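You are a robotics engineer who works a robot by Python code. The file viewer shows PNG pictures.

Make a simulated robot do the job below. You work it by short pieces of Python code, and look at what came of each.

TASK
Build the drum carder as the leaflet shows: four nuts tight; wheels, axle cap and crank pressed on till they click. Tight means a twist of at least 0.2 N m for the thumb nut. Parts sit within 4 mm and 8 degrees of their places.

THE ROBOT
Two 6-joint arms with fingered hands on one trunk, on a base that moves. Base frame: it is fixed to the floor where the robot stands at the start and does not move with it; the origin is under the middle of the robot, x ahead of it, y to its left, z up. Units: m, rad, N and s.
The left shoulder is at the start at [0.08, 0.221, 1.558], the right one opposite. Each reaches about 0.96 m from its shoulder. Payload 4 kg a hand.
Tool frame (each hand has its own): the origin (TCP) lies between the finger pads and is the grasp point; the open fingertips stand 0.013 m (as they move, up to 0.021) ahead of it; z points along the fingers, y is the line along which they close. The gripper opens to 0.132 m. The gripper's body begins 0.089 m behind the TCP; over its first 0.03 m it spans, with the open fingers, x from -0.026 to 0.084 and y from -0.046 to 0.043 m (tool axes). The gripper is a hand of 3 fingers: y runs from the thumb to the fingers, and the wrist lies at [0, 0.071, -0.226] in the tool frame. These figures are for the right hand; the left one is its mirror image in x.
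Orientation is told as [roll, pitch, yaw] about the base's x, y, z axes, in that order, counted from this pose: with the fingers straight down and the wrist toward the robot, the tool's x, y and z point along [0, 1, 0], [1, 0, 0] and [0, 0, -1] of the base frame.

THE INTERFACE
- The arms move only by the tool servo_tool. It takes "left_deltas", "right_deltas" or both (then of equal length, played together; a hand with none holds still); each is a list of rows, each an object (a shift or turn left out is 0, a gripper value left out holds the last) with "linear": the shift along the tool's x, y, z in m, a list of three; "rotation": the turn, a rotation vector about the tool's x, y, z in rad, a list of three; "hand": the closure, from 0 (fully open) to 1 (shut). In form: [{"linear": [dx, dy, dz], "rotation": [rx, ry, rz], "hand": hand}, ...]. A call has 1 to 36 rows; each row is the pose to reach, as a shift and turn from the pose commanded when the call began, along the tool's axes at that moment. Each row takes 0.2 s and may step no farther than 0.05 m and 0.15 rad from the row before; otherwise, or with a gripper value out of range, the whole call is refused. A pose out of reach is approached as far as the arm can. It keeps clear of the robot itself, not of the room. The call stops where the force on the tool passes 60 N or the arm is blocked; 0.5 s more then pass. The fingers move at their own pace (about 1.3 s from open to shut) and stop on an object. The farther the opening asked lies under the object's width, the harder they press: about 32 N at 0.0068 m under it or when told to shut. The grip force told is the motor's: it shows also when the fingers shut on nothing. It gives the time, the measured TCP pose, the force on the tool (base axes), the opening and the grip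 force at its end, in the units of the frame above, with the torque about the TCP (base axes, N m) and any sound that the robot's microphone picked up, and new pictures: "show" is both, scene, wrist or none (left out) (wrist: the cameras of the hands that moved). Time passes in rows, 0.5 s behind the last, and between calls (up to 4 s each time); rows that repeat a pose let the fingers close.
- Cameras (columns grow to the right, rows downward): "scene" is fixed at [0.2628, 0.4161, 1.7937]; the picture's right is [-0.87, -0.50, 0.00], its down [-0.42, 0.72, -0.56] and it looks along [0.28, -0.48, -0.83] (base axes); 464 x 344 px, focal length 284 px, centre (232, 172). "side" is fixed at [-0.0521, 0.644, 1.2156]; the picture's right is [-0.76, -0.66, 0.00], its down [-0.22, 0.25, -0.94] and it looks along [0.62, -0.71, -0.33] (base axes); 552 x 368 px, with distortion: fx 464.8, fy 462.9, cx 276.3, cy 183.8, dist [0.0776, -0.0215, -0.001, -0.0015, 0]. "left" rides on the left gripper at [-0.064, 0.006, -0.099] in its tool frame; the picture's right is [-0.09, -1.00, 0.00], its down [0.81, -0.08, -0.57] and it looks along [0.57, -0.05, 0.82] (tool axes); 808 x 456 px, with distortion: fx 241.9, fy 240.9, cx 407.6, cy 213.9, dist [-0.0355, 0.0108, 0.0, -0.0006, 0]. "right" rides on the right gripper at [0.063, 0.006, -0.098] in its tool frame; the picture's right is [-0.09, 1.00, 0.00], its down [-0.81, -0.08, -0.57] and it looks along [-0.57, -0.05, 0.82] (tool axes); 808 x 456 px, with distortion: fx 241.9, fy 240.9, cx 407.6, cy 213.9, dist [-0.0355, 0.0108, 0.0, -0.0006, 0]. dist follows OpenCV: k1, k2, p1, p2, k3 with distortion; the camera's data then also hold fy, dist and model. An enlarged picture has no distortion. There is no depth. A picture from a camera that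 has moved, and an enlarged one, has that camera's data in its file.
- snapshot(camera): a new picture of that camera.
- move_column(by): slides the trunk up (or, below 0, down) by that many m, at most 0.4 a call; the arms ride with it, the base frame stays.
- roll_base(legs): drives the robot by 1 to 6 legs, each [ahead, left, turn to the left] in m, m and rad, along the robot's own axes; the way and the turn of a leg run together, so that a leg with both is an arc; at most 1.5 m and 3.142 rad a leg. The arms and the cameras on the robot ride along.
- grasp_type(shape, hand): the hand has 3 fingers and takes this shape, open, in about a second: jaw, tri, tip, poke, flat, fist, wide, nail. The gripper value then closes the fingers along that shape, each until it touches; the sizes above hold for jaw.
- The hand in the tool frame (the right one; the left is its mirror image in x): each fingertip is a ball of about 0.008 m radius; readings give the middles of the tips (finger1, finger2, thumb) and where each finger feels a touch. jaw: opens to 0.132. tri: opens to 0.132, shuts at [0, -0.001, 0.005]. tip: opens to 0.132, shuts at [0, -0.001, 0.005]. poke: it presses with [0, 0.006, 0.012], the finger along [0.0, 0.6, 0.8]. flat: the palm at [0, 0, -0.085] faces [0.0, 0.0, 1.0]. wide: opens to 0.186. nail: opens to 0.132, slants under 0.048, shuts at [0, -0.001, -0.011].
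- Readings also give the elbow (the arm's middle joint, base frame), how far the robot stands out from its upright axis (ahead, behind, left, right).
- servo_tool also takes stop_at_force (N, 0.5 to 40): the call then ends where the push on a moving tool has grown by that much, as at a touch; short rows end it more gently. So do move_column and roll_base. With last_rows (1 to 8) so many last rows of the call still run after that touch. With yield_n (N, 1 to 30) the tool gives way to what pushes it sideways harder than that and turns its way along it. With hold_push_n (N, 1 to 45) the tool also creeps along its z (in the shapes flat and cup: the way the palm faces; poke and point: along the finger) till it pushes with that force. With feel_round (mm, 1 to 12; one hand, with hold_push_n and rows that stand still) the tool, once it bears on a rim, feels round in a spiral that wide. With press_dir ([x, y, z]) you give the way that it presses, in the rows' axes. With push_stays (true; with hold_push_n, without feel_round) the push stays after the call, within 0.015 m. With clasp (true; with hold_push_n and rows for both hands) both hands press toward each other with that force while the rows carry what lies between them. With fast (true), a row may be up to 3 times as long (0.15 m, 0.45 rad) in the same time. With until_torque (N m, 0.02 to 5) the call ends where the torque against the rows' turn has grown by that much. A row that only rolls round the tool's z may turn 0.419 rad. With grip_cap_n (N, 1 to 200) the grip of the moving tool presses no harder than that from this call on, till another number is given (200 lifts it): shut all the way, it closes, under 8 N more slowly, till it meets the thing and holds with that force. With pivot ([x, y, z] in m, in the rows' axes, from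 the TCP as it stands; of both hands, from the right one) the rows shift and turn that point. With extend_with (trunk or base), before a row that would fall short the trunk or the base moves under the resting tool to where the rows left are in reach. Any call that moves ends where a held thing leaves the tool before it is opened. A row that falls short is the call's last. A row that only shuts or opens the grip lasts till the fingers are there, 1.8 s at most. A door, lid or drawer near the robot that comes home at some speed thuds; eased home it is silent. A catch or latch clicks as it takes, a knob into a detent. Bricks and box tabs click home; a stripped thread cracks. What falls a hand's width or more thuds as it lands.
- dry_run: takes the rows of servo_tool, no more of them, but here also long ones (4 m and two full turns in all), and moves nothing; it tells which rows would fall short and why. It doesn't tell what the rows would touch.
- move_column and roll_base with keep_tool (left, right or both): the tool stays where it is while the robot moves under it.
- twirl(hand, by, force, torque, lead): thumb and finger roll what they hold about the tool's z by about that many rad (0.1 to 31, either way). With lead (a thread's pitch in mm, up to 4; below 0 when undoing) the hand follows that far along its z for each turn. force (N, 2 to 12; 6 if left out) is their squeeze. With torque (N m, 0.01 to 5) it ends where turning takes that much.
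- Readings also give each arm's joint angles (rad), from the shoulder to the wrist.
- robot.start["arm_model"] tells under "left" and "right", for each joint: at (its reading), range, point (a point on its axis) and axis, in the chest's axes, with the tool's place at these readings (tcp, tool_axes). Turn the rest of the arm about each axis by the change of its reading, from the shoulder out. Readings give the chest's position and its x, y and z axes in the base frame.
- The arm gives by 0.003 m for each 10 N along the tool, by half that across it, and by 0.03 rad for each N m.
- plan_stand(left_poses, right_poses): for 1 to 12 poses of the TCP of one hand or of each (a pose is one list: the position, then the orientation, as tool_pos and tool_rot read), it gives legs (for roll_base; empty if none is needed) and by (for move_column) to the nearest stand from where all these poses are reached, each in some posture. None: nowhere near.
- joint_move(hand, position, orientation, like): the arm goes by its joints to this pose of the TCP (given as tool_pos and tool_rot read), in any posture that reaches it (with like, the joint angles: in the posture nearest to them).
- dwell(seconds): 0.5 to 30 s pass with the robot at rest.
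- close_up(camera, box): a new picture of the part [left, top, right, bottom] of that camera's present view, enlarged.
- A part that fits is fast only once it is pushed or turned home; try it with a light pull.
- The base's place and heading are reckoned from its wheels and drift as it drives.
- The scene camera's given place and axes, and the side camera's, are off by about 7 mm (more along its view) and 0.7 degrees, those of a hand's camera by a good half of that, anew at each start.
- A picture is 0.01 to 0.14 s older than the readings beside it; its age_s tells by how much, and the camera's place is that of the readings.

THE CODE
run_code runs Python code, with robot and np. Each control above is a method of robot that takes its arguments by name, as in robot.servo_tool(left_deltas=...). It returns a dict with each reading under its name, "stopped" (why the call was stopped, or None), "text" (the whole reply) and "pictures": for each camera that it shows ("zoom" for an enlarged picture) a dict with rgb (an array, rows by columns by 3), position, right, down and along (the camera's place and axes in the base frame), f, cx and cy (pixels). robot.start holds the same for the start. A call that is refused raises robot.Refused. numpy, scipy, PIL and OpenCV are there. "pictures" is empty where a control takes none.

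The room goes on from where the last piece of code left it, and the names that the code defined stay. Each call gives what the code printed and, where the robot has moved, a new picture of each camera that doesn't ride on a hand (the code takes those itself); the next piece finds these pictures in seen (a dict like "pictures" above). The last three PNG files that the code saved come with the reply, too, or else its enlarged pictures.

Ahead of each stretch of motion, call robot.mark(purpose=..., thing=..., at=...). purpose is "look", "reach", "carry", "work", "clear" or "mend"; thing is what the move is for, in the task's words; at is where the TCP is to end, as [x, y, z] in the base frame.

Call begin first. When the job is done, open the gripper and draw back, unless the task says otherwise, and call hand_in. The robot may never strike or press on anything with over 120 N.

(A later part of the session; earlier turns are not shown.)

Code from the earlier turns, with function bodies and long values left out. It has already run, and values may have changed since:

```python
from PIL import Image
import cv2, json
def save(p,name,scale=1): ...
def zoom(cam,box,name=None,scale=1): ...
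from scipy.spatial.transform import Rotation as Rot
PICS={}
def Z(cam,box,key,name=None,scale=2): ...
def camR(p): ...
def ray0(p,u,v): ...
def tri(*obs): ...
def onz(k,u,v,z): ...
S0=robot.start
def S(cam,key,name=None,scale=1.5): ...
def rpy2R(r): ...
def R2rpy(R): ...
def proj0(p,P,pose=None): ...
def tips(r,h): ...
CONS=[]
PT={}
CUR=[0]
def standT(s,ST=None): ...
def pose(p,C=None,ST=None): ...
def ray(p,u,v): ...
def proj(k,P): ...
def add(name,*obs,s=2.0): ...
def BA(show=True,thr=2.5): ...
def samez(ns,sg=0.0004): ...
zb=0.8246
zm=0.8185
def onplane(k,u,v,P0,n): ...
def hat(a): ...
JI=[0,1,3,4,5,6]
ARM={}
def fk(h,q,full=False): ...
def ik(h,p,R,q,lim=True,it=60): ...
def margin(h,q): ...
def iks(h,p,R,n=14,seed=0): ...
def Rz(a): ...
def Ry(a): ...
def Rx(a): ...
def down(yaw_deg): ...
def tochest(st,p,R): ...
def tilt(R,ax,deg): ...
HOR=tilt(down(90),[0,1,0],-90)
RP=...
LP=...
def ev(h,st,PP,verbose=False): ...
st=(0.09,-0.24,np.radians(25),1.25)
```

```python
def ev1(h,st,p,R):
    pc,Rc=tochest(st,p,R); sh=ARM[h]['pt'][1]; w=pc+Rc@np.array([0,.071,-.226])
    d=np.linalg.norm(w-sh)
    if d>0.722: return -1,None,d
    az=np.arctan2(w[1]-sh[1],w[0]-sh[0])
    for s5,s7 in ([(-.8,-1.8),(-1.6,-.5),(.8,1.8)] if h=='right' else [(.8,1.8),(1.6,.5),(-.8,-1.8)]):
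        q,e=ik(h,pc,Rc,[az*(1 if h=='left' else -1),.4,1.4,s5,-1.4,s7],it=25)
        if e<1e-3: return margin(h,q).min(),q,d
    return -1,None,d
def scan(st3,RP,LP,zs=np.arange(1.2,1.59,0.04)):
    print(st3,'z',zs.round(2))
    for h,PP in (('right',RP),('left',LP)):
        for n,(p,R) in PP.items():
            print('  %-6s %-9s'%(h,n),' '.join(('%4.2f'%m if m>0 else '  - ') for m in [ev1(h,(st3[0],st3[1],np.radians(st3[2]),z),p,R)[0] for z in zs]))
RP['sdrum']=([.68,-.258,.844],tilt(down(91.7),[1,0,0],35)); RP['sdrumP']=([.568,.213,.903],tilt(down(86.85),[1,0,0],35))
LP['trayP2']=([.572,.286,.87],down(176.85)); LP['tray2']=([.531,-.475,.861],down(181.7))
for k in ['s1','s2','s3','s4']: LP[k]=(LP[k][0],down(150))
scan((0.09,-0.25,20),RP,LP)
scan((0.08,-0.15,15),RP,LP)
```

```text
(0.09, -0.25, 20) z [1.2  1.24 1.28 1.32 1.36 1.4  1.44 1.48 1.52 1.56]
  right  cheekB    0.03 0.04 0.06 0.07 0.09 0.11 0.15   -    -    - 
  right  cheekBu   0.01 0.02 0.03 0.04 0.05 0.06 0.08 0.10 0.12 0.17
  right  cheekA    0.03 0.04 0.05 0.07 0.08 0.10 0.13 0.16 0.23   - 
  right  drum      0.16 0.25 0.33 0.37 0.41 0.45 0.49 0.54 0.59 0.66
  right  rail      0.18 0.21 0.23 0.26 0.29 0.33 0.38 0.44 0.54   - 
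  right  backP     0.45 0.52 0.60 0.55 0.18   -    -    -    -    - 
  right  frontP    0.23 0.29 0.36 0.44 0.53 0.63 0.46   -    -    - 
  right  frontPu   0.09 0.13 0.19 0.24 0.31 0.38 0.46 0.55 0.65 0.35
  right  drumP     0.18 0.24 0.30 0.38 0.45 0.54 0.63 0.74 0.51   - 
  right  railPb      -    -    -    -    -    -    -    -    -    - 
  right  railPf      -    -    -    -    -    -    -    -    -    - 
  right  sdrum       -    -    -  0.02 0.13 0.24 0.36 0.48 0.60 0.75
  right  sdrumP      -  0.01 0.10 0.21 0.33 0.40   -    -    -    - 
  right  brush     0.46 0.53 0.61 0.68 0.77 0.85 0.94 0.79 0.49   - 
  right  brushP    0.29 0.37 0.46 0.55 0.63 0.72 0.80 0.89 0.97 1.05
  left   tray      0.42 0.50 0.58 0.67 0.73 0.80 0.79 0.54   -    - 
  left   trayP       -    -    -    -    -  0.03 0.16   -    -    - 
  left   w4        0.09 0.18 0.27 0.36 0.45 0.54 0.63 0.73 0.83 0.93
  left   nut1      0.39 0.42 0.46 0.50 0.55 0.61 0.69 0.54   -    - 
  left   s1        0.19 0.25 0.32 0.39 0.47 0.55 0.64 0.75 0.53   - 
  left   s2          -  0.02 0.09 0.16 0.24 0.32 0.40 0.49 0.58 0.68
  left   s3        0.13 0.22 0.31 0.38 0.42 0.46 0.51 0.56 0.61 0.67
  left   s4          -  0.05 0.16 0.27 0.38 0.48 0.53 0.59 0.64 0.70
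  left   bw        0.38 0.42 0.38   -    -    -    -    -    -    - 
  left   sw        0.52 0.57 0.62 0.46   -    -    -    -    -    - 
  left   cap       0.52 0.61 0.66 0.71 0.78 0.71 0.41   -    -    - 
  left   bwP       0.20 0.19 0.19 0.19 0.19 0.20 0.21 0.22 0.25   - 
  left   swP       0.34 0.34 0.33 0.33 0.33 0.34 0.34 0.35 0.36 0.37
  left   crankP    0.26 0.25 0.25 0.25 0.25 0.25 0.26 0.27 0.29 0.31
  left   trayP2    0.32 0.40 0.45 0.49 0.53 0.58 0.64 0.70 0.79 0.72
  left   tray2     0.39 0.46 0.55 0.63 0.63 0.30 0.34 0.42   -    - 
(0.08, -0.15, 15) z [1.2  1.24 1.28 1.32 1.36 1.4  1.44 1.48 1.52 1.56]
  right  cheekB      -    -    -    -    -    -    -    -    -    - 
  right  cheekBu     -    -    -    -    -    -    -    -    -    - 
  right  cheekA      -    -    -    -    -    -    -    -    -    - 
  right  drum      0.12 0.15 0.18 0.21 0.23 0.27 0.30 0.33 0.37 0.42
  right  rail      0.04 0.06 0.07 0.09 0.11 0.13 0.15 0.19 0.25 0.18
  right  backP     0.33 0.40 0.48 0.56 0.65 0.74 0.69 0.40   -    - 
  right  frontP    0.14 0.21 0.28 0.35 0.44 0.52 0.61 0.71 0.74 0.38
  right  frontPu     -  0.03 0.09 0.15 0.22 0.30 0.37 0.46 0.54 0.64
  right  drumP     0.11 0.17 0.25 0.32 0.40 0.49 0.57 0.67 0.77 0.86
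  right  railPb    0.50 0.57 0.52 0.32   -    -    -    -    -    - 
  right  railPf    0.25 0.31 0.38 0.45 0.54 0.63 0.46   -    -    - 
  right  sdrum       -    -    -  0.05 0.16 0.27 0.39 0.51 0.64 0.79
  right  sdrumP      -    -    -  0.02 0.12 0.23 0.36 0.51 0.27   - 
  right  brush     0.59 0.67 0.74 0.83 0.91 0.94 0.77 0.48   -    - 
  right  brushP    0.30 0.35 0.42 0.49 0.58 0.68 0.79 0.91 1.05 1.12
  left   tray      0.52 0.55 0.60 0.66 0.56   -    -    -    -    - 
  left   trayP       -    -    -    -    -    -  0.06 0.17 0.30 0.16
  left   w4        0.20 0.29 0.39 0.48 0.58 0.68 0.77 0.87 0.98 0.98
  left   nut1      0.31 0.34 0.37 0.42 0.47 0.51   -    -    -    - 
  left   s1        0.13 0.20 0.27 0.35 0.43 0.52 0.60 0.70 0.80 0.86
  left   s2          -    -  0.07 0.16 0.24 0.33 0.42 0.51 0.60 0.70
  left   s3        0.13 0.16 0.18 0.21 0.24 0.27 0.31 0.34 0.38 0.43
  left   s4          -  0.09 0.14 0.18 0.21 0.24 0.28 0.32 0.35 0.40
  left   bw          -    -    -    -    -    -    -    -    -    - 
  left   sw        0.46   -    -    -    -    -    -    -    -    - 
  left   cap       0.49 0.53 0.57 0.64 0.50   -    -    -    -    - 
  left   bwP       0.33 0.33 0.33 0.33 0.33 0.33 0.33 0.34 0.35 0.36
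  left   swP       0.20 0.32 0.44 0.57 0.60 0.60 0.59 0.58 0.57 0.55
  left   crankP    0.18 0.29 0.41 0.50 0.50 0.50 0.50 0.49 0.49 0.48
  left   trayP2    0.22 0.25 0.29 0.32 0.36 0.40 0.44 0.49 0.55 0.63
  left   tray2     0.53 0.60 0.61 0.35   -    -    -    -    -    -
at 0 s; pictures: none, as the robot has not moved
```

```python
LAST=dict(S0); CMD={}
def toW(p,R):
    Rs,ts=standT(CUR[0]); return Rs@np.asarray(p,float)+ts,Rs@R
def toRep(p,R):
    Rs,ts=standT(CUR[0]); return Rs.T@(np.asarray(p,float)-ts),Rs.T@R
def measRep(h,r=None):
    r=r or LAST; return np.array(r[h+'_tool_pos'],float),rpy2R(r[h+'_tool_rot'])
def meas(h,r=None): return toW(*measRep(h,r))
def cmd(h): return toW(*CMD[h])
def sync(*hs):
    for h in hs or ('left','right'): CMD[h]=measRep(h)
sync(); HAND={'left':0.,'right':0.}
def yawof(R): return np.degrees(np.arctan2(R[1,1],R[0,1]))
def rep(r,hs=('left','right')):
    LAST.update({k:v for k,v in r.items() if k not in('pictures',)})
    print('t',r.get('time_s'),'stopped:',r.get('stopped'),'| chest z',LAST['chest position'][2])
    for h in hs:
        p,R=meas(h); print(' ',h,p,'rpy',np.degrees(R2rpy(R)).round(2),'F',LAST[h+'_force'],'T',LAST[h+'_torque'],'w',LAST[h+'_grip_width'],'gf',LAST[h+'_gripper_force'],'q',np.array(LAST[h+'_joint angles'])[JI].round(2))
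    known=('time_s','left_','right_','trunk travel','robot x','stands out','chest ')
    for l in r['text'].split('\n'):
        if l.strip() and (not l.startswith(known) or 'touch' in l or 'mean' in l): print('  >',l)
def traj(start,hand0,wps,v=0.2,w=0.6,sm=0.5,n=None):
    # wps: (pos,R or None,hand or None[,speed]) ; returns list of (p,R,hand) per 0.2 s
    dt=0.01; P=[start[0]];Q=[Rot.from_matrix(start[1]).as_quat()];H=[hand0]; p0,Ra,h0=start[0],start[1],hand0
    for wp in wps:
        p1=p0 if wp[0] is None else np.asarray(wp[0],float); Rb=wp[1] if len(wp)>1 and wp[1] is not None else Ra; h1=wp[2] if len(wp)>2 and wp[2] is not None else h0
        vv=wp[3] if len(wp)>3 else v; rv=Rot.from_matrix(Rb@Ra.T).as_rotvec()
        T=max(np.linalg.norm(p1-p0)/vv,np.linalg.norm(rv)/w,abs(h1-h0)*1.3,dt); m=int(np.ceil(T/dt)); s=np.arange(1,m+1)/m
        P+=list(p0+np.outer(s,p1-p0)); H+=list(h0+s*(h1-h0))
        for q in (Rot.from_rotvec(np.outer(s,rv))*Rot.from_matrix(Ra)).as_quat(): Q.append(q if q@Q[-1]>0 else -q)
        p0,Ra,h0=p1,Rb,h1
    X=np.c_[np.array(P),np.array(Q),np.array(H)]; k=max(1,int(sm/dt))
    X=np.r_[np.repeat(X[:1],k-1,0),X,np.repeat(X[-1:],k-1,0)]; c=np.cumsum(np.r_[np.zeros((1,8)),X],0); X=(c[k:]-c[:-k])/k
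    N=n or max(1,int(np.ceil((len(X)-1)*dt/0.2-1e-6))); idx=np.round(np.arange(1,N+1)/N*(len(X)-1)).astype(int)
    return [(x[:3],Rot.from_quat(x[3:7]).as_matrix(),float(np.clip(x[7],0,1))) for x in X[idx]]
def rows(start,T,hand=True):
    out=[]
    for p,R,hd in T:
        d=dict(linear=[float(x) for x in start[1].T@(p-start[0])],rotation=[float(x) for x in Rot.from_matrix(start[1].T@R).as_rotvec()])
        if hand: d['hand']=round(hd,4)
        out.append(d)
    return out
def chest():
    Rc=np.array(LAST['chest axes']).T; U,_,Vt=np.linalg.svd(Rc); return toW(LAST['chest position'],U@Vt)
def check(h,T,ch=None,q=None,show=False):
    pc,Rc=ch or chest(); q=np.array(LAST[h+'_joint angles'])[JI] if q is None else q; worst=(9,None,None); dq=0; emax=0
    for i,(p,R,_) in enumerate(T):
        q2,e=ik(h,Rc.T@(p-pc),Rc.T@R,q,lim=False); dq=max(dq,np.abs(q2-q).max()); q=q2; m=margin(h,q); emax=max(emax,e)
        if m.min()<worst[0] and i>0: worst=(round(m.min(),3),i,int(m.argmin()))
        if show: print('   ',i,p,q.round(2),round(e,4),'elbow',Rc@fk(h,q,True)[3][2]+pc)
    print(' check',h,len(T),'rows; margin(row,joint)',worst,'max dq',round(dq,2),'ik err',round(emax,4),'q end',q.round(2)); return q
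def play(TT,hand=True,**kw):
    N=max(len(T) for T in TT.values())
    for h in TT: TT[h]=TT[h]+[TT[h][-1]]*(N-len(TT[h]))
    parts=int(np.ceil(N/36)); cut=[round(i*N/parts) for i in range(parts+1)]
    for a,b in zip(cut[:-1],cut[1:]):
        r=robot.servo_tool(**{h+'_deltas':rows(cmd(h),TT[h][a:b],hand) for h in TT},**kw); rep(r,list(TT))
        for h in TT:
            if hand: HAND[h]=TT[h][b-1][2]
            CMD[h]=toRep(*TT[h][b-1][:2])
            if r['stopped'] or np.linalg.norm(CMD[h][0]-measRep(h)[0])>0.006 or 'hold_push_n' in kw or 'yield_n' in kw: sync(h); print('  (resynced)')
        if r['stopped']: break
    return r
def plan(h,wps,**k): return traj(cmd(h),HAND[h],wps,**k)
def dry(TT):
    N=max(len(T) for T in TT.values()); idx=np.unique(np.round(np.linspace(0,N-1,min(N,36))).astype(int))
    r=robot.dry_run(**{h+'_deltas':rows(cmd(h),[TT[h][min(i,len(TT[h])-1)] for i in idx]) for h in TT}); print(' dry:',r['text'])
def S(cam,key,name=None,scale=1.5):
    p=dict(robot.snapshot(camera=cam)['pictures'][cam]); p.update(scale=scale,cam=cam,stand=CUR[0],tool={h:measRep(h) for h in CMD}); PICS[key]=p
    if name: save(p,name,scale)
    return p
def Z(cam,box,key,name=None,scale=None):
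    scale=scale or dict(scene=2.5,side=2,left=1.5,right=1.5)[cam]
    p=dict(robot.close_up(camera=cam,box=[int(round(b)) for b in box])['pictures']['zoom']); p.update(scale=scale,cam=cam,stand=CUR[0],tool={h:measRep(h) for h in CMD}); PICS[key]=p
    if name: save(p,name,scale)
    return p
SA=(0.085,-0.25,np.radians(21),1.45)
def pre(p,R):  # pose now that becomes (p,R) after drive and column
    pc,Rc=tochest(SA,p,R); return pc+np.array([0.004,-0.002,1.5586]),Rc
pl,Rl=pre([0.56,0.02,1.02],down(125)); pr,Rr=pre([0.49,-0.72,1.0],down(100)); print(pl,yawof(Rl),pr,yawof(Rr))
TL_=plan('left',[([0.59,0.19,0.95],down(35)),(pl,Rl)],n=18); TR_=plan('right',[([0.29,-0.586,0.96],down(30)),(pr,Rr)],n=18)
check('left',TL_,show=True);check('right',TR_,show=True); dry({'left':TL_,'right':TR_})
# tray path at the new stand
chA=(np.array([SA[0],SA[1],SA[3]]),Rz(SA[2]))
T=traj((np.array([.531,-.475,.861]),down(91.7)),0,[([.531,-.475,.945],None),([.545,-0.1,.945],None),([.572,.286,.90],down(86.85)),([.572,.286,.867],None)])
_=check('left',T,chA,np.array([-1.15,.5,1.2,.5,-1.2,2.38]),show=True)
```

```text
[0.5442 0.0798 1.1286] 104.0 [ 0.2137 -0.5859  1.1086] 79.0
    0 [0.5993 0.2182 0.9427] [-0.    0.7   0.6   0.02 -2.    0.03] 0.0 elbow [0.35   0.2207 1.2962]
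    1 [0.5982 0.2149 0.9436] [ 0.    0.69  0.62  0.06 -2.01  0.1 ] 0.0 elbow [0.3473 0.2214 1.2934]
    2 [0.5965 0.2096 0.9449] [ 0.    0.67  0.66  0.14 -2.02  0.21] 0.0 elbow [0.3419 0.2225 1.2881]
    3 [0.5947 0.2041 0.9463] [ 0.01  0.65  0.71  0.22 -2.02  0.34] 0.0 elbow [0.3356 0.2235 1.2821]
    4 [0.5928 0.1984 0.9478] [ 0.01  0.62  0.76  0.3  -2.02  0.46] 0.0 elbow [0.3281 0.2244 1.2753]
    5 [0.5906 0.1921 0.9513] [ 0.01  0.59  0.83  0.37 -2.01  0.6 ] 0.0 elbow [0.3186 0.2247 1.2673]
    6 [0.5875 0.1842 0.9604] [ 0.01  0.55  0.93  0.45 -2.02  0.74] 0.0 elbow [0.3064 0.2241 1.2577]
    7 [0.5833 0.1738 0.9762] [ 0.    0.5   1.05  0.53 -2.02  0.9 ] 0.0 elbow [0.292  0.2224 1.2474]
    8 [0.579  0.1634 0.9931] [-0.    0.46  1.16  0.6  -2.02  1.06] 0.0 elbow [0.2793 0.2205 1.239 ]
    9 [0.5744 0.1525 1.0109] [-0.02  0.42  1.27  0.66 -2.    1.23] 0.0 elbow [0.2672 0.2184 1.2319]
    10 [0.5698 0.1415 1.0286] [-0.03  0.39  1.38  0.7  -1.97  1.39] 0.0 elbow [0.2565 0.2161 1.2259]
    11 [0.5655 0.1311 1.0455] [-0.05  0.36  1.47  0.73 -1.94  1.53] 0.0 elbow [0.2473 0.2138 1.2213]
    12 [0.561  0.1201 1.0633] [-0.06  0.34  1.56  0.74 -1.9   1.68] 0.0 elbow [0.2388 0.2111 1.2172]
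    13 [0.5564 0.1092 1.0811] [-0.09  0.32  1.64  0.73 -1.86  1.83] 0.0 elbow [0.2315 0.2083 1.214 ]
    14 [0.5521 0.0987 1.0979] [-0.11  0.3   1.71  0.71 -1.82  1.97] 0.0 elbow [0.2259 0.2052 1.2117]
    15 [0.5478 0.0884 1.1147] [-0.14  0.29  1.78  0.68 -1.78  2.11] 0.0 elbow [0.2216 0.2018 1.2101]
    16 [0.5452 0.0821 1.1249] [-0.15  0.28  1.82  0.65 -1.76  2.19] 0.0 elbow [0.2196 0.1996 1.2095]
    17 [0.5442 0.0798 1.1286] [-0.16  0.28  1.83  0.64 -1.75  2.22] 0.0 elbow [0.219  0.1987 1.2093]
 check left 18 rows; margin(row,joint) (np.float64(-0.018), 7, 4) max dq 0.16 ik err 0.0 q end [-0.16  0.28  1.83  0.64 -1.75  2.22]
    0 [ 0.3015 -0.5858  0.9419] [ 0.89  0.24  1.34 -0.59 -1.98 -1.04] 0.0 elbow [ 0.1582 -0.3181  1.2034]
    1 [ 0.3006 -0.5858  0.9434] [ 0.89  0.23  1.36 -0.6  -1.97 -1.08] 0.0 elbow [ 0.1563 -0.3154  1.2022]
    2 [ 0.2988 -0.5859  0.9461] [ 0.89  0.21  1.39 -0.63 -1.94 -1.15] 0.0 elbow [ 0.1529 -0.3105  1.2002]
    3 [ 0.2968 -0.5859  0.9493] [ 0.89  0.19  1.42 -0.65 -1.9  -1.23] 0.0 elbow [ 0.1486 -0.3046  1.198 ]
    4 [ 0.2947 -0.5859  0.9527] [ 0.88  0.17  1.46 -0.67 -1.85 -1.32] 0.0 elbow [ 0.1438 -0.2984  1.1957]
    5 [ 0.2925 -0.586   0.9561] [ 0.88  0.15  1.5  -0.69 -1.81 -1.4 ] 0.0 elbow [ 0.139  -0.2924  1.1937]
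    6 [ 0.2886 -0.586   0.9631] [ 0.89  0.12  1.55 -0.7  -1.77 -1.5 ] 0.0 elbow [ 0.1329 -0.2855  1.1914]
    7 [ 0.2831 -0.586   0.9735] [ 0.89  0.1   1.61 -0.71 -1.73 -1.6 ] 0.0 elbow [ 0.1263 -0.2784  1.1893]
    8 [ 0.2753 -0.586   0.9886] [ 0.91  0.07  1.69 -0.7  -1.7  -1.71] 0.0 elbow [ 0.1189 -0.2706  1.1873]
    9 [ 0.2668 -0.586   1.0052] [ 0.93  0.04  1.77 -0.69 -1.67 -1.83] 0.0 elbow [ 0.1119 -0.2633  1.1857]
    10 [ 0.2588 -0.586   1.0208] [ 0.95  0.02  1.84 -0.67 -1.64 -1.95] 0.0 elbow [ 0.1062 -0.2572  1.1846]
    11 [ 0.2502 -0.586   1.0374] [ 0.97 -0.    1.91 -0.64 -1.61 -2.07] 0.0 elbow [ 0.1009 -0.2514  1.1838]
    12 [ 0.2422 -0.586   1.053 ] [ 0.99 -0.02  1.98 -0.61 -1.59 -2.18] 0.0 elbow [ 0.0969 -0.2469  1.1832]
    13 [ 0.2337 -0.5859  1.0696] [ 1.03 -0.03  2.04 -0.56 -1.57 -2.31] 0.0 elbow [ 0.0935 -0.2432  1.1828]
    14 [ 0.2257 -0.5859  1.0852] [ 1.06 -0.04  2.1  -0.5  -1.56 -2.42] 0.0 elbow [ 0.0912 -0.2409  1.1826]
    15 [ 0.219  -0.5859  1.0983] [ 1.08 -0.04  2.15 -0.45 -1.55 -2.52] 0.0 elbow [ 0.09   -0.24    1.1825]
    16 [ 0.2151 -0.5859  1.1058] [ 1.1  -0.04  2.17 -0.41 -1.55 -2.58] 0.0 elbow [ 0.0895 -0.2399  1.1825]
    17 [ 0.2137 -0.5859  1.1086] [ 1.11 -0.04  2.18 -0.4  -1.55 -2.6 ] 0.0 elbow [ 0.0894 -0.24    1.1825]
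 check right 18 rows; margin(row,joint) (np.float64(0.041), 1, 4) max dq 0.12 ik err 0.0 q end [ 1.11 -0.04  2.18 -0.4  -1.55 -2.6 ]
 dry: left hand would fall short: row 3, 4, 5, 7, 8, 9, 10, 11, 12, 13, 14 (row 3: joint 5 at its end (1 is at the shoulder); short by 0.007 m and 0.105 rad; another posture of the arm reaches the last pose; with extend_with the robot looks for a place from which the rows are in reach)
left fingertips at the last pose, as now bent (base frame): [[0.537, 0.156, 1.125], [0.513, 0.15, 1.125], [0.561, 0.009, 1.126]]
right fingertips at the last pose, as now bent (base frame): [[0.214, -0.509, 1.105], [0.237, -0.513, 1.105], [0.197, -0.657, 1.106]]
    0 [ 0.531  -0.475   0.8694] [-1.08  0.67  0.76  0.6  -1.    2.09] 0.0 elbow [ 0.2761 -0.1868  1.1804]
    1 [ 0.531  -0.475   0.8922] [-1.08  0.65  0.87  0.57 -1.08  2.15] 0.0 elbow [ 0.2716 -0.1829  1.1747]
    2 [ 0.5312 -0.4689  0.9239] [-1.07  0.62  1.01  0.55 -1.18  2.21] 0.0 elbow [ 0.2668 -0.1761  1.1674]
    3 [ 0.532  -0.447   0.9419] [-1.04  0.57  1.14  0.54 -1.27  2.23] 0.0 elbow [ 0.2609 -0.1619  1.156 ]
    4 [ 0.5333 -0.4122  0.945 ] [-0.99  0.51  1.25  0.55 -1.33  2.21] 0.0 elbow [ 0.2527 -0.1414  1.1418]
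    5 [ 0.5348 -0.3723  0.945 ] [-0.93  0.45  1.35  0.57 -1.4   2.18] 0.0 elbow [ 0.2435 -0.1198  1.1289]
    6 [ 0.5362 -0.3344  0.945 ] [-0.86  0.4   1.43  0.59 -1.46  2.14] 0.0 elbow [ 0.2351 -0.1011  1.1193]
    7 [ 0.5377 -0.2945  0.945 ] [-0.79  0.35  1.5   0.62 -1.51  2.1 ] 0.0 elbow [ 0.227  -0.0834  1.1114]
    8 [ 0.5392 -0.2546  0.945 ] [-0.72  0.31  1.56  0.64 -1.57  2.05] 0.0 elbow [ 0.2198 -0.0676  1.1056]
    9 [ 0.5406 -0.2167  0.945 ] [-0.64  0.29  1.59  0.66 -1.62  2.  ] 0.0 elbow [ 0.2142 -0.0541  1.1015]
    10 [ 0.5421 -0.1768  0.945 ] [-0.56  0.27  1.62  0.68 -1.68  1.95] 0.0 elbow [ 0.2098 -0.0413  1.0986]
    11 [ 0.5436 -0.1369  0.9449] [-0.48  0.25  1.64  0.7  -1.73  1.89] 0.0 elbow [ 0.2073 -0.0296  1.097 ]
    12 [ 0.5455 -0.0991  0.9435] [-0.39  0.25  1.64  0.72 -1.78  1.82] 0.0 elbow [ 0.2072 -0.0189  1.0967]
    13 [ 0.5479 -0.0594  0.9402] [-0.31  0.26  1.62  0.73 -1.83  1.75] 0.0 elbow [ 0.2096 -0.0078  1.0977]
    14 [ 0.5506 -0.0198  0.9357] [-0.23  0.28  1.58  0.73 -1.87  1.67] 0.0 elbow [0.2144 0.0039 1.1   ]
    15 [0.5532 0.0178 0.9313] [-0.15  0.3   1.53  0.73 -1.91  1.59] 0.0 elbow [0.2208 0.016  1.1035]
    16 [0.556  0.0574 0.9267] [-0.08  0.33  1.47  0.72 -1.94  1.5 ] 0.0 elbow [0.2293 0.0302 1.1087]
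    17 [0.5588 0.097  0.922 ] [-0.    0.38  1.39  0.7  -1.97  1.41] 0.0 elbow [0.2393 0.0462 1.1159]
    18 [0.5614 0.1346 0.9177] [ 0.06  0.43  1.3   0.68 -1.98  1.33] 0.0 elbow [0.25   0.0632 1.125 ]
    19 [0.5642 0.1742 0.913 ] [ 0.12  0.49  1.19  0.65 -1.99  1.23] 0.0 elbow [0.2624 0.0833 1.1376]
    20 [0.5668 0.2118 0.9087] [ 0.18  0.56  1.06  0.62 -1.98  1.14] 0.0 elbow [0.2755 0.1047 1.1536]
    21 [0.5695 0.2503 0.9031] [ 0.23  0.65  0.89  0.58 -1.94  1.03] 0.0 elbow [0.2907 0.1296 1.1762]
    22 [0.5713 0.276  0.8886] [ 0.26  0.75  0.67  0.55 -1.86  0.93] 0.0 elbow [0.3057 0.151  1.2017]
    23 [0.572  0.2858 0.8749] [ 0.27  0.82  0.49  0.53 -1.78  0.86] 0.0 elbow [0.3181 0.1645 1.2239]
    24 [0.572 0.286 0.867] [ 0.27  0.86  0.39  0.52 -1.72  0.83] 0.0 elbow [0.3247 0.1696 1.2354]
 check left 25 rows; margin(row,joint) (np.float64(0.021), 19, 4) max dq 0.44 ik err 0.0 q end [ 0.27  0.86  0.39  0.52 -1.72  0.83]
at 0 s; pictures: scene, side
```

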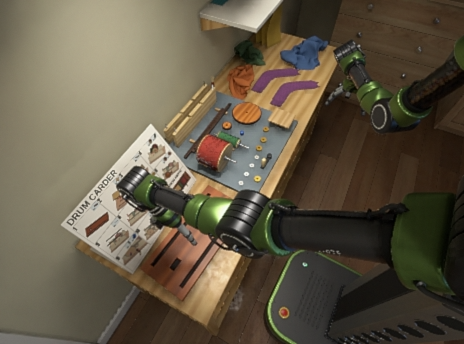

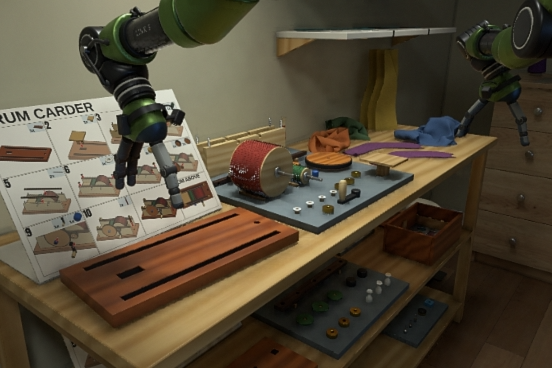

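```python
SA=(0.085,-0.25,np.radians(21),1.44)
pl,Rl=pre([0.56,0.02,1.02],down(125)); pr,Rr=pre([0.49,-0.72,1.0],down(100))
TL_=plan('left',[([0.605,0.19,0.975],tilt(down(25),[0,1,0],-14)),(pl,Rl)],n=18); TR_=plan('right',[(pr,Rr)],n=18)
check('left',TL_);check('right',TR_)
r=robot.dry_run(left_deltas=rows(cmd('left'),TL_),right_deltas=rows(cmd('right'),TR_)); print(r['text'])
if 'fall short' not in r['text']:
    robot.mark(purpose='reach',thing='feed tray',at=[0.531,-0.475,0.861])
    r=play({'left':TL_,'right':TR_}); print(r['text'])
    print(CMD['left'][0]-measRep('left')[0],CMD['right'][0]-measRep('right')[0])
```

```text
check left 18 rows; margin(row,joint) (np.float64(-0.04), 2, 4) max dq 0.17 ik err 0.0 q end [-0.16  0.29  1.85  0.65 -1.77  2.23]
 check right 18 rows; margin(row,joint) (np.float64(0.028), 1, 4) max dq 0.11 ik err 0.0 q end [ 1.11 -0.03  2.2  -0.4  -1.58 -2.61]
left hand would fall short: row 2, 3, 4, 5, 6, 7, 8, 9, 10, 11, 12, 13, 14, 15, 16, 17, 18 (row 2: joint 5 at its end (1 is at the shoulder); short by 0.008 m and 0.07 rad; another posture of the arm reaches the last pose; with extend_with the robot looks for a place from which the rows are in reach)
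left fingertips at the last pose, as now bent (base frame): [[0.537, 0.156, 1.135], [0.513, 0.15, 1.135], [0.561, 0.009, 1.136]]
right fingertips at the last pose, as now bent (base frame): [[0.214, -0.509, 1.115], [0.237, -0.513, 1.115], [0.197, -0.657, 1.116]]
at 0 s; pictures: scene, side
```

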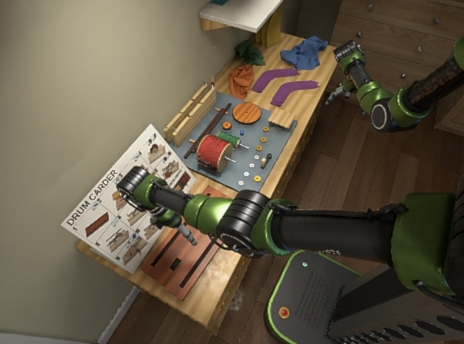

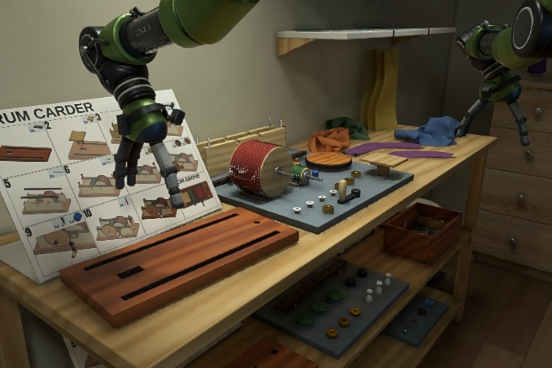

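```python
def qnow(h): return np.array(LAST[h+'_joint angles'])[JI]
def jplan(h,goals,hand=None,n=None,vmax=0.045,wmax=0.13,qg=None,start=None,q0=None):
    pc,Rc=chest(); ps,Rs=start or cmd(h); q,_=ik(h,Rc.T@(ps-pc),Rc.T@Rs,qnow(h) if q0 is None else q0,lim=False); Q=[q]
    for g in goals:
        if len(g)==2:
            for p,R,_ in traj((ps,Rs),0,[g],v=0.3,w=1,sm=0.01): q,e=ik(h,Rc.T@(p-pc),Rc.T@R,q,lim=False)
            ps,Rs=g
        else:
            q=np.array(g); a,b=fk(h,q); ps,Rs=Rc@a+pc,Rc@b
        Q.append(q)
    D=[Q[0]]
    for a,b in zip(Q[:-1],Q[1:]):
        F=[fk(h,a+(b-a)*s) for s in np.linspace(0,1,21)]
        T=np.cumsum([0]+[max(np.linalg.norm(f[0]-g[0])/vmax,Rot.from_matrix(f[1]@g[1].T).magnitude()/wmax,np.abs(b-a).max()/20/0.2) for f,g in zip(F[:-1],F[1:])])
        m=int(np.ceil(T[-1]*20)); D+=[a+(b-a)*s for s in np.interp(np.arange(1,m+1)/m*T[-1],T,np.linspace(0,1,21))]
    X=np.array(D); k=50; X=np.r_[np.repeat(X[:1],k-1,0),X,np.repeat(X[-1:],k-1,0)]; c=np.cumsum(np.r_[np.zeros((1,6)),X],0); X=(c[k:]-c[:-k])/k
    N=max(n or 0,int(np.ceil((len(X)-1)/20))); idx=np.round(np.arange(1,N+1)/N*(len(X)-1)).astype(int); out=[]
    h1=HAND[h] if hand is None else hand
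    for j,x in enumerate(X[idx]):
        a,b=fk(h,x); out.append((Rc@a+pc,Rc@b,HAND[h]+(h1-HAND[h])*min(1,(j+1)/min(N,8))))
    return out
TL_=jplan('left',[[-0.02,0.66,0.85,0.12,-1.88,0.35],(pl,Rl)])
check('left',TL_,show=True); TR_=plan('right',[(pr,Rr)],n=len(TL_))
r=robot.dry_run(left_deltas=rows(cmd('left'),TL_),right_deltas=rows(cmd('right'),TR_)); print(r['text'])
```

```text
0 [0.6046 0.2191 0.9443] [-0.    0.7   0.61  0.01 -1.99  0.02] 0.0 elbow [0.3503 0.2202 1.2964]
    1 [0.6187 0.2182 0.9504] [-0.01  0.69  0.65  0.03 -1.97  0.08] 0.0 elbow [0.3485 0.2195 1.2946]
    2 [0.6402 0.2164 0.9618] [-0.01  0.68  0.72  0.06 -1.94  0.17] 0.0 elbow [0.3455 0.2184 1.2916]
    3 [0.6622 0.2142 0.9768] [-0.02  0.67  0.79  0.09 -1.91  0.27] 0.0 elbow [0.3419 0.2171 1.2881]
    4 [0.676  0.2113 0.9901] [-0.02  0.65  0.86  0.13 -1.88  0.38] 0.0 elbow [0.3371 0.2154 1.2836]
    5 [0.682  0.2077 1.0012] [-0.03  0.63  0.93  0.16 -1.87  0.51] 0.0 elbow [0.3307 0.2133 1.2778]
    6 [0.6821 0.203  1.0108] [-0.04  0.6   1.01  0.2  -1.86  0.65] 0.0 elbow [0.3231 0.2111 1.2712]
    7 [0.6797 0.1975 1.0207] [-0.05  0.58  1.08  0.24 -1.86  0.78] 0.0 elbow [0.3152 0.209  1.2648]
    8 [0.6751 0.191  1.0309] [-0.06  0.55  1.15  0.28 -1.85  0.92] 0.0 elbow [0.307  0.207  1.2585]
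    9 [0.6677 0.1828 1.0419] [-0.07  0.52  1.23  0.32 -1.84  1.07] 0.0 elbow [0.2981 0.2051 1.252 ]
    10 [0.6585 0.1738 1.0526] [-0.09  0.49  1.31  0.36 -1.83  1.22] 0.0 elbow [0.2893 0.2035 1.2461]
    11 [0.6472 0.1635 1.0636] [-0.1   0.46  1.39  0.4  -1.82  1.36] 0.0 elbow [0.2803 0.202  1.2403]
    12 [0.6338 0.1518 1.0749] [-0.11  0.44  1.46  0.44 -1.81  1.51] 0.0 elbow [0.271  0.2008 1.2346]
    13 [0.6185 0.1388 1.0867] [-0.12  0.41  1.54  0.49 -1.81  1.66] 0.0 elbow [0.2614 0.1998 1.2292]
    14 [0.6013 0.1245 1.0992] [-0.13  0.38  1.62  0.53 -1.8   1.81] 0.0 elbow [0.2515 0.199  1.224 ]
    15 [0.5812 0.1083 1.1132] [-0.14  0.35  1.71  0.57 -1.79  1.97] 0.0 elbow [0.2408 0.1984 1.2188]
    16 [0.5617 0.093  1.1266] [-0.15  0.32  1.78  0.61 -1.78  2.11] 0.0 elbow [0.2312 0.1981 1.2144]
    17 [0.5488 0.0833 1.1354] [-0.16  0.3   1.83  0.64 -1.78  2.2 ] 0.0 elbow [0.2251 0.198  1.2118]
    18 [0.5442 0.0798 1.1386] [-0.16  0.29  1.85  0.65 -1.77  2.23] 0.0 elbow [0.223  0.198  1.2109]
 check left 19 rows; margin(row,joint) (np.float64(0.038), 1, 4) max dq 0.16 ik err 0.0 q end [-0.16  0.29  1.85  0.65 -1.77  2.23]
every row is in reach
left fingertips at the last pose, as now bent (base frame): [[0.537, 0.156, 1.135], [0.513, 0.15, 1.135], [0.561, 0.009, 1.136]]
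right fingertips at the last pose, as now bent (base frame): [[0.214, -0.509, 1.115], [0.237, -0.513, 1.115], [0.197, -0.657, 1.116]]
at 0 s; pictures: scene, side
```

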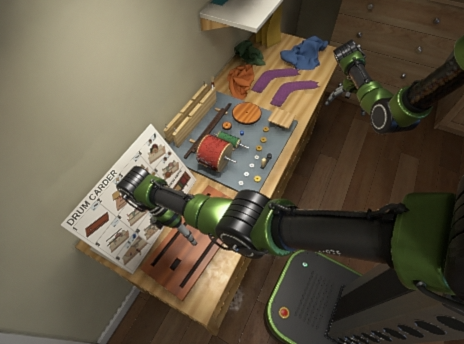

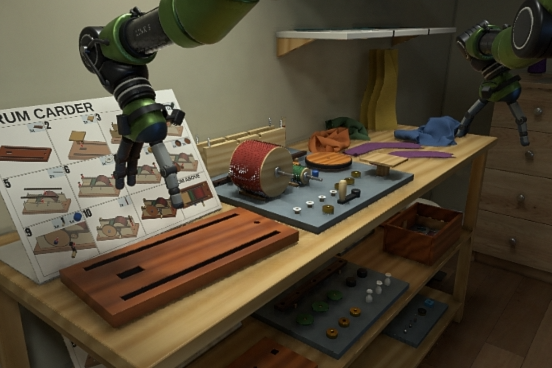

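```python
robot.mark(purpose='reach',thing='feed tray',at=[0.531,-0.475,0.861])
r=play({'left':TL_,'right':TR_}); print(r['text'])
print(CMD['left'][0]-measRep('left')[0],CMD['right'][0]-measRep('right')[0])
Z('side',[85,92,185,160],'lf1','a.png'); Z('side',[105,135,205,200],'lf2','b.png'); S('left','l3','c.png')
```

```text
t 5.0 stopped: None | chest z 1.5593
  left [0.5412 0.0815 1.1403] rpy [ -0.11   0.   104.16] F [0.5, -0.2, 0.0] T [0.0, -0.01, 0.02] w 0.1318 gf 0.0 q [-0.16  0.28  1.87  0.65 -1.78  2.24]
  right [ 0.2114 -0.5848  1.1192] rpy [ 0.11  0.06 79.18] F [-0.1, 0.0, 0.3] T [0.0, -0.02, -0.01] w 0.1319 gf 0.1 q [ 1.12 -0.04  2.22 -0.4  -1.59 -2.63]
  > left joints allow a turn about the tool's z of: [0.349, -0.873]
  > right joints allow a turn about the tool's z of: [0.698, -0.349]
time_s: 5.0
left_tool_pos: [0.5412, 0.0815, 1.1403]
left_tool_rot: [-0.002, 0.0, 1.818]
left_force: [0.5, -0.2, 0.0]
left_torque: [0.0, -0.01, 0.02]
left_grip_width: 0.1318
left_gripper_force: 0.0
left_shape: jaw
left_fingertips: [[-0.0125, 0.0743, 0.0043], [0.0122, 0.0743, 0.0056], [0.0002, -0.0749, 0.0042]]
left_joint angles: [-0.157, 0.284, 0.0, 1.871, 0.649, -1.782, 2.239]
left_elbow: [0.2185, 0.1995, 1.2099]
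right_tool_pos: [0.2114, -0.5848, 1.1192]
right_tool_rot: [0.002, 0.001, 1.382]
right_force: [-0.1, 0.0, 0.3]
right_torque: [0.0, -0.02, -0.01]
right_grip_width: 0.1319
right_gripper_force: 0.1
right_shape: jaw
right_fingertips: [[0.0117, 0.0737, 0.0054], [-0.0119, 0.0742, 0.0052], [0.0006, -0.075, 0.0043]]
right_joint angles: [1.117, -0.037, 0.0, 2.215, -0.396, -1.587, -2.627]
right_elbow: [0.0907, -0.2409, 1.1818]
left joints allow a turn about the tool's z of: [0.349, -0.873]
right joints allow a turn about the tool's z of: [0.698, -0.349]
trunk travel left (down, up): [-0.811, 0.029]
robot x, y, heading: [0.0041, -0.0038, -0.002]
stands out: [0.63, 0.29, 0.301, 0.671]
chest position: [0.0036, -0.0007, 1.5593]
chest axes: [[1.0, 0.0, -0.0018], [0.0, 1.0, 0.0008], [0.0018, -0.0008, 1.0]]
[ 0.003  -0.0017 -0.0017] [ 0.0023 -0.0011 -0.0006]
at 5 s; pictures: scene, side, a.png, b.png, c.png
```

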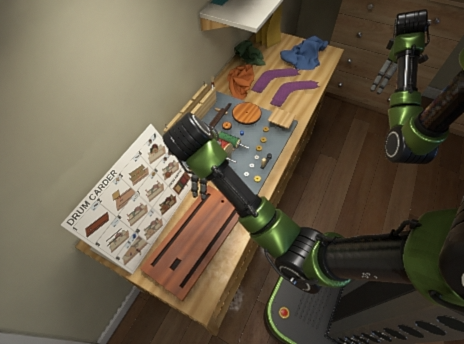

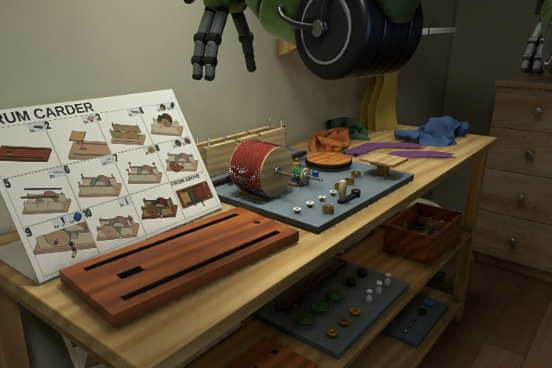

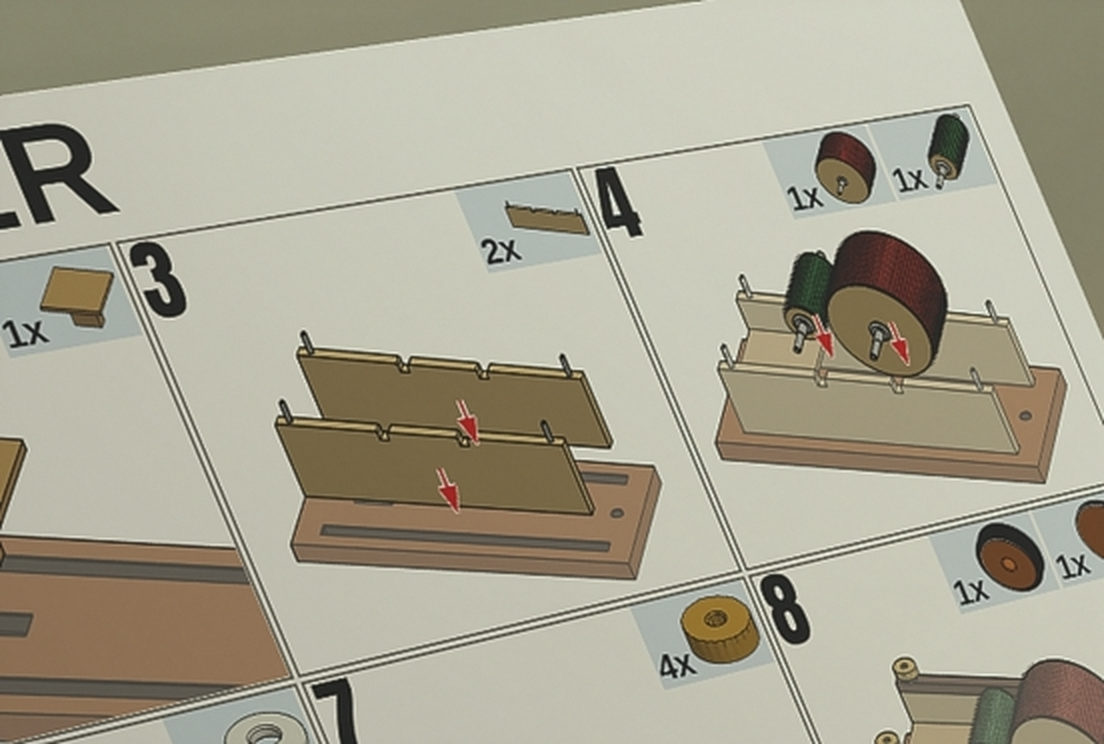

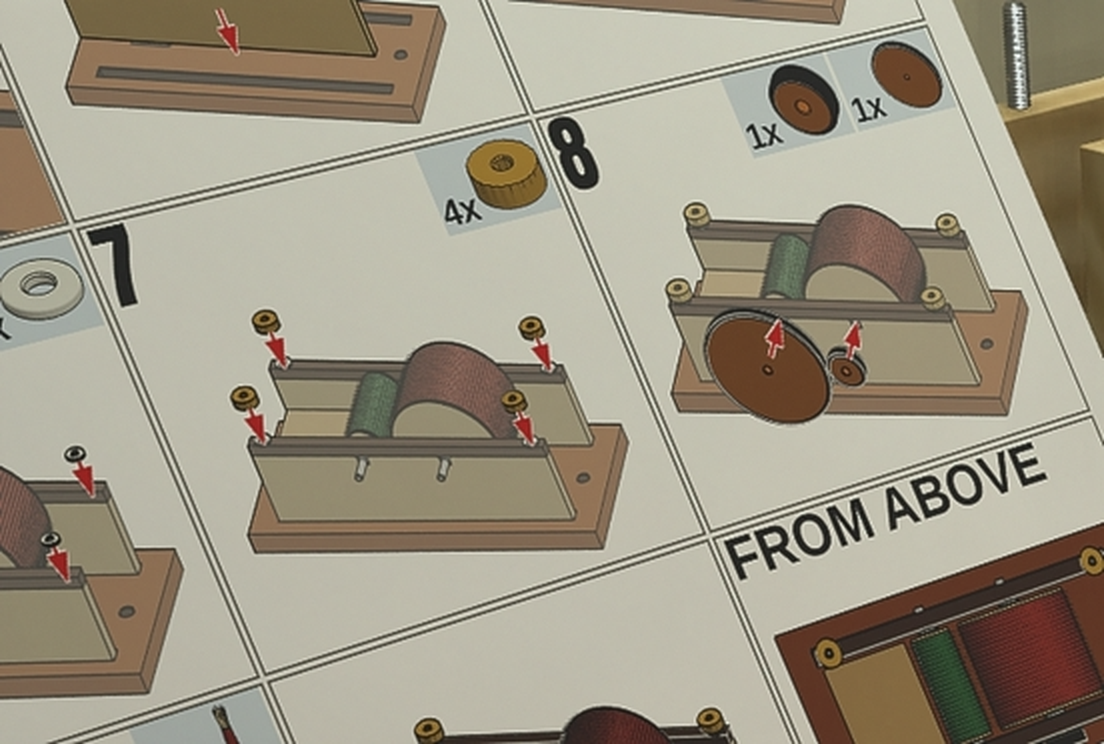

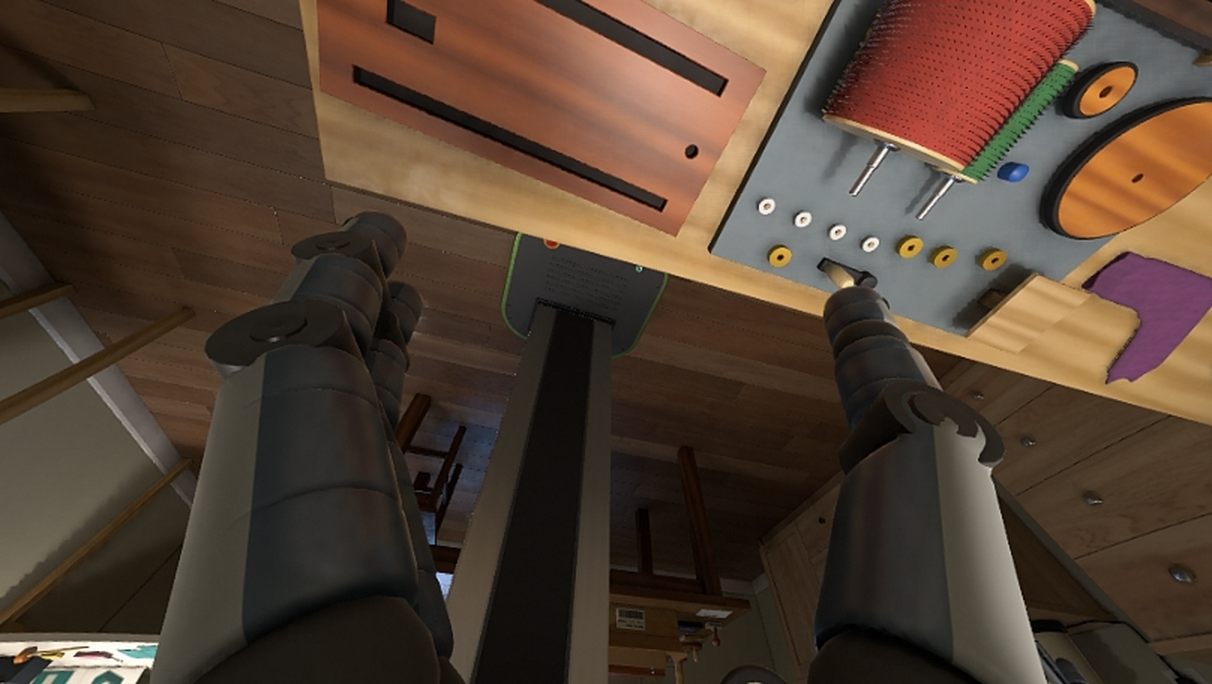

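```python
SIZE=dict(scene=(464,344),side=(552,368),left=(808,456),right=(808,456))
TILES=[]; NZ=[0]
def zoomat(cam,P,mag=6,key=None,name=None,scale=None,base=None):
    b=base or S(cam,'_tmp',scale=1); u,v=proj(b,P); W,H=SIZE[cam]; w,h=W/mag,H/mag
    if not(0<=u<W and 0<=v<H): return None
    x0=np.clip(u-w/2,0,W-w); y0=np.clip(v-h/2,0,H-h)
    if key is None: NZ[0]+=1; key='z%d'%NZ[0]
    p=Z(cam,[x0,y0,x0+w,y0+h],key,name,scale); p['key']=key; return p
def montage(items,name='a.png',half=33,T=200,cols=6):
    # items: (cam,label,P)
    TILES.clear(); bases={}; ims=[]
    for cam,lab,P in items:
        if cam not in bases: bases[cam]=dict(S(cam,'_tmp',scale=1))
        o,R=pose(bases[cam])
        if (np.asarray(P)-o)@R[:,2]<0.01: continue
        p=zoomat(cam,P,scale=1,base=bases[cam])
        if p is None: continue
        u,v=proj(p,P); k=T/(2*half)
        M=np.array([[k,0,T/2-k*u],[0,k,T/2-k*v]]); im=cv2.warpAffine(np.asarray(p['rgb']).astype(np.uint8),M,(T,T),flags=cv2.INTER_CUBIC)
        g=np.percentile(im,98); im=np.clip(im*min(3,230/max(g,1)),0,255).astype(np.uint8)
        c=T//2
        for a,b in [((c-14,c),(c-5,c)),((c+5,c),(c+14,c)),((c,c-14),(c,c-5)),((c,c+5),(c,c+14))]: cv2.line(im,a,b,(0,255,0),1)
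        cv2.putText(im,'%s %s'%(cam[:2],lab),(3,14),0,0.5,(0,255,255),1); ims.append(im); TILES.append((p['key'],lab,u,v,k,T,cols,cam))
    n=len(ims); rws=int(np.ceil(n/cols)); out=np.zeros((rws*T,min(n,cols)*T,3),np.uint8)
    for i,im in enumerate(ims): out[i//cols*T:(i//cols+1)*T,i%cols*T:(i%cols+1)*T]=im
    Image.fromarray(out).save(name)
def tilepx(x,y):
    T,cols=TILES[0][5:7]; i=int(y//T)*cols+int(x//T); key,lab,u,v,k,_,_,cam=TILES[i]
    return key,lab,u+(x%T-T/2)/k,v+(y%T-T/2)/k
def pick(*xy,s=0.7):
    for x,y in xy:
        key,lab,u,v=tilepx(x,y); add(lab,(key,u,v),s=s)
PT.update(b_nr=np.array([.466,-.0222,zb]),hole=np.array([.5565,.0031,zb]),sbr1=np.array([.626,-.0034,zb]),sbr2=np.array([.6113,-.0014,zb]),sfr1=np.array([.5012,.0046,zb]),sfr2=np.array([.4873,.006,zb]),nut3=np.array([.5517,-.2926,.8317]),smallwheel=np.array([.7348,-.3319,.84]))
PT['mat_front_left']=onz('sd2',317,722,zm)
L=['b_nl','b_nr','b_fr','hole','m2','sf1','sf2','sbr1','sbr2','sfr1','sfr2','w1','w2','w3','w4','nut1','nut2','nut3','nut4','bigwheel','smallwheel','mat_front_left','tray_nearleft','tray_farleft']
montage([('left',n,PT[n]) for n in L])
```

```text
at 5 s; pictures: a.png
```

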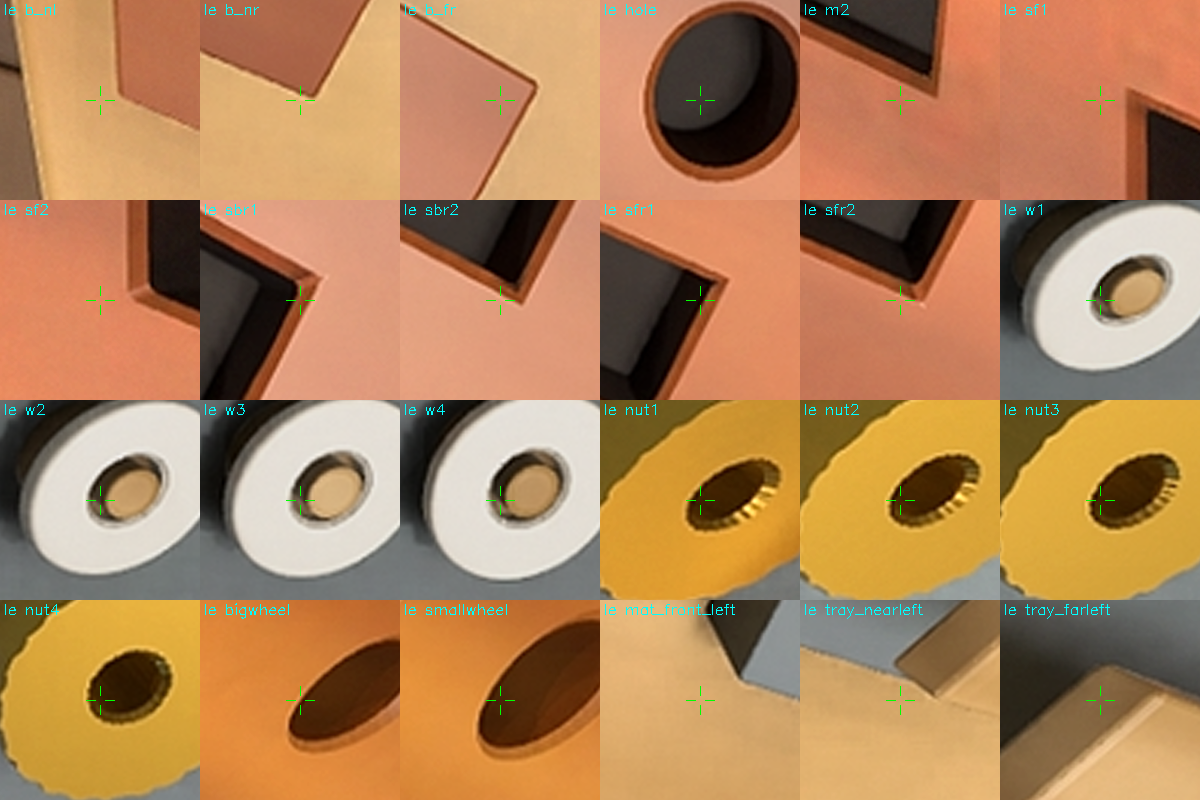

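```python
pick((118,94),(314,97),(535,86),(724,90),(937,97),(1127,88),(127,298),(323,277),(522,305),(729,280),(923,303),(1137,289),(133,493),(336,492),(533,489),(734,494),(934,491),(1135,490),(130,687),(742,679),(936,695),(1166,697),s=0.8)
pick((350,696),(548,690),s=2)
add('b_nr',('sd3',1319,282)); add('hole',('sd3',1093,236)); add('sbr1',('sd3',979,184),s=3); add('sbr2',('sd3',1001,195),s=3); add('sfr1',('sd3',1199,278),s=3); add('sfr2',('sd3',1225,290),s=3)
add('nut3',('sc3',659,183)); add('smallwheel',('sc4',163,450)); add('mat_front_left',('sd2',317,722))
BTOP=['b_nl','b_fl','b_fr','b_nr','hole','m1','m2','m3','m4','sb1','sb2','sf1','sf2','sbr1','sbr2','sfr1','sfr2']
CONS[0]=samez(BTOP,0.0002); CONS[2]=samez(['nut1','nut2','nut3','nut4'],0.0002); CONS[1]=samez(['w1','w2','w3','w4'],0.0002)
BA()
montage([('scene',n,PT[n]) for n in BTOP]+[('scene','tray_nearleft',PT['tray_nearleft'])],'a.png',half=20); TA=list(TILES)
montage([('side',n,PT[n]) for n in BTOP]+[('side','mat_front_left',PT['mat_front_left'])],'b.png',half=25); TB=list(TILES)
```

```text
scene [-0.32 -0.43  0.39] [-3.4  3.1 -0.9]
side [-0.01 -0.14 -0.27] [ 2.2 -1.2  3.1]
left [-0.13 -0.35 -0.11] [-4.3  1.8  8.5]
right [ 0. -0. -0.] [-0.  0.  0.]
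rms 0.4488502444691263
  out ('sc5', 'b_nl', 529, 792, 2.0) [-0.3  5.5]
at 5 s; pictures: a.png, b.png
```

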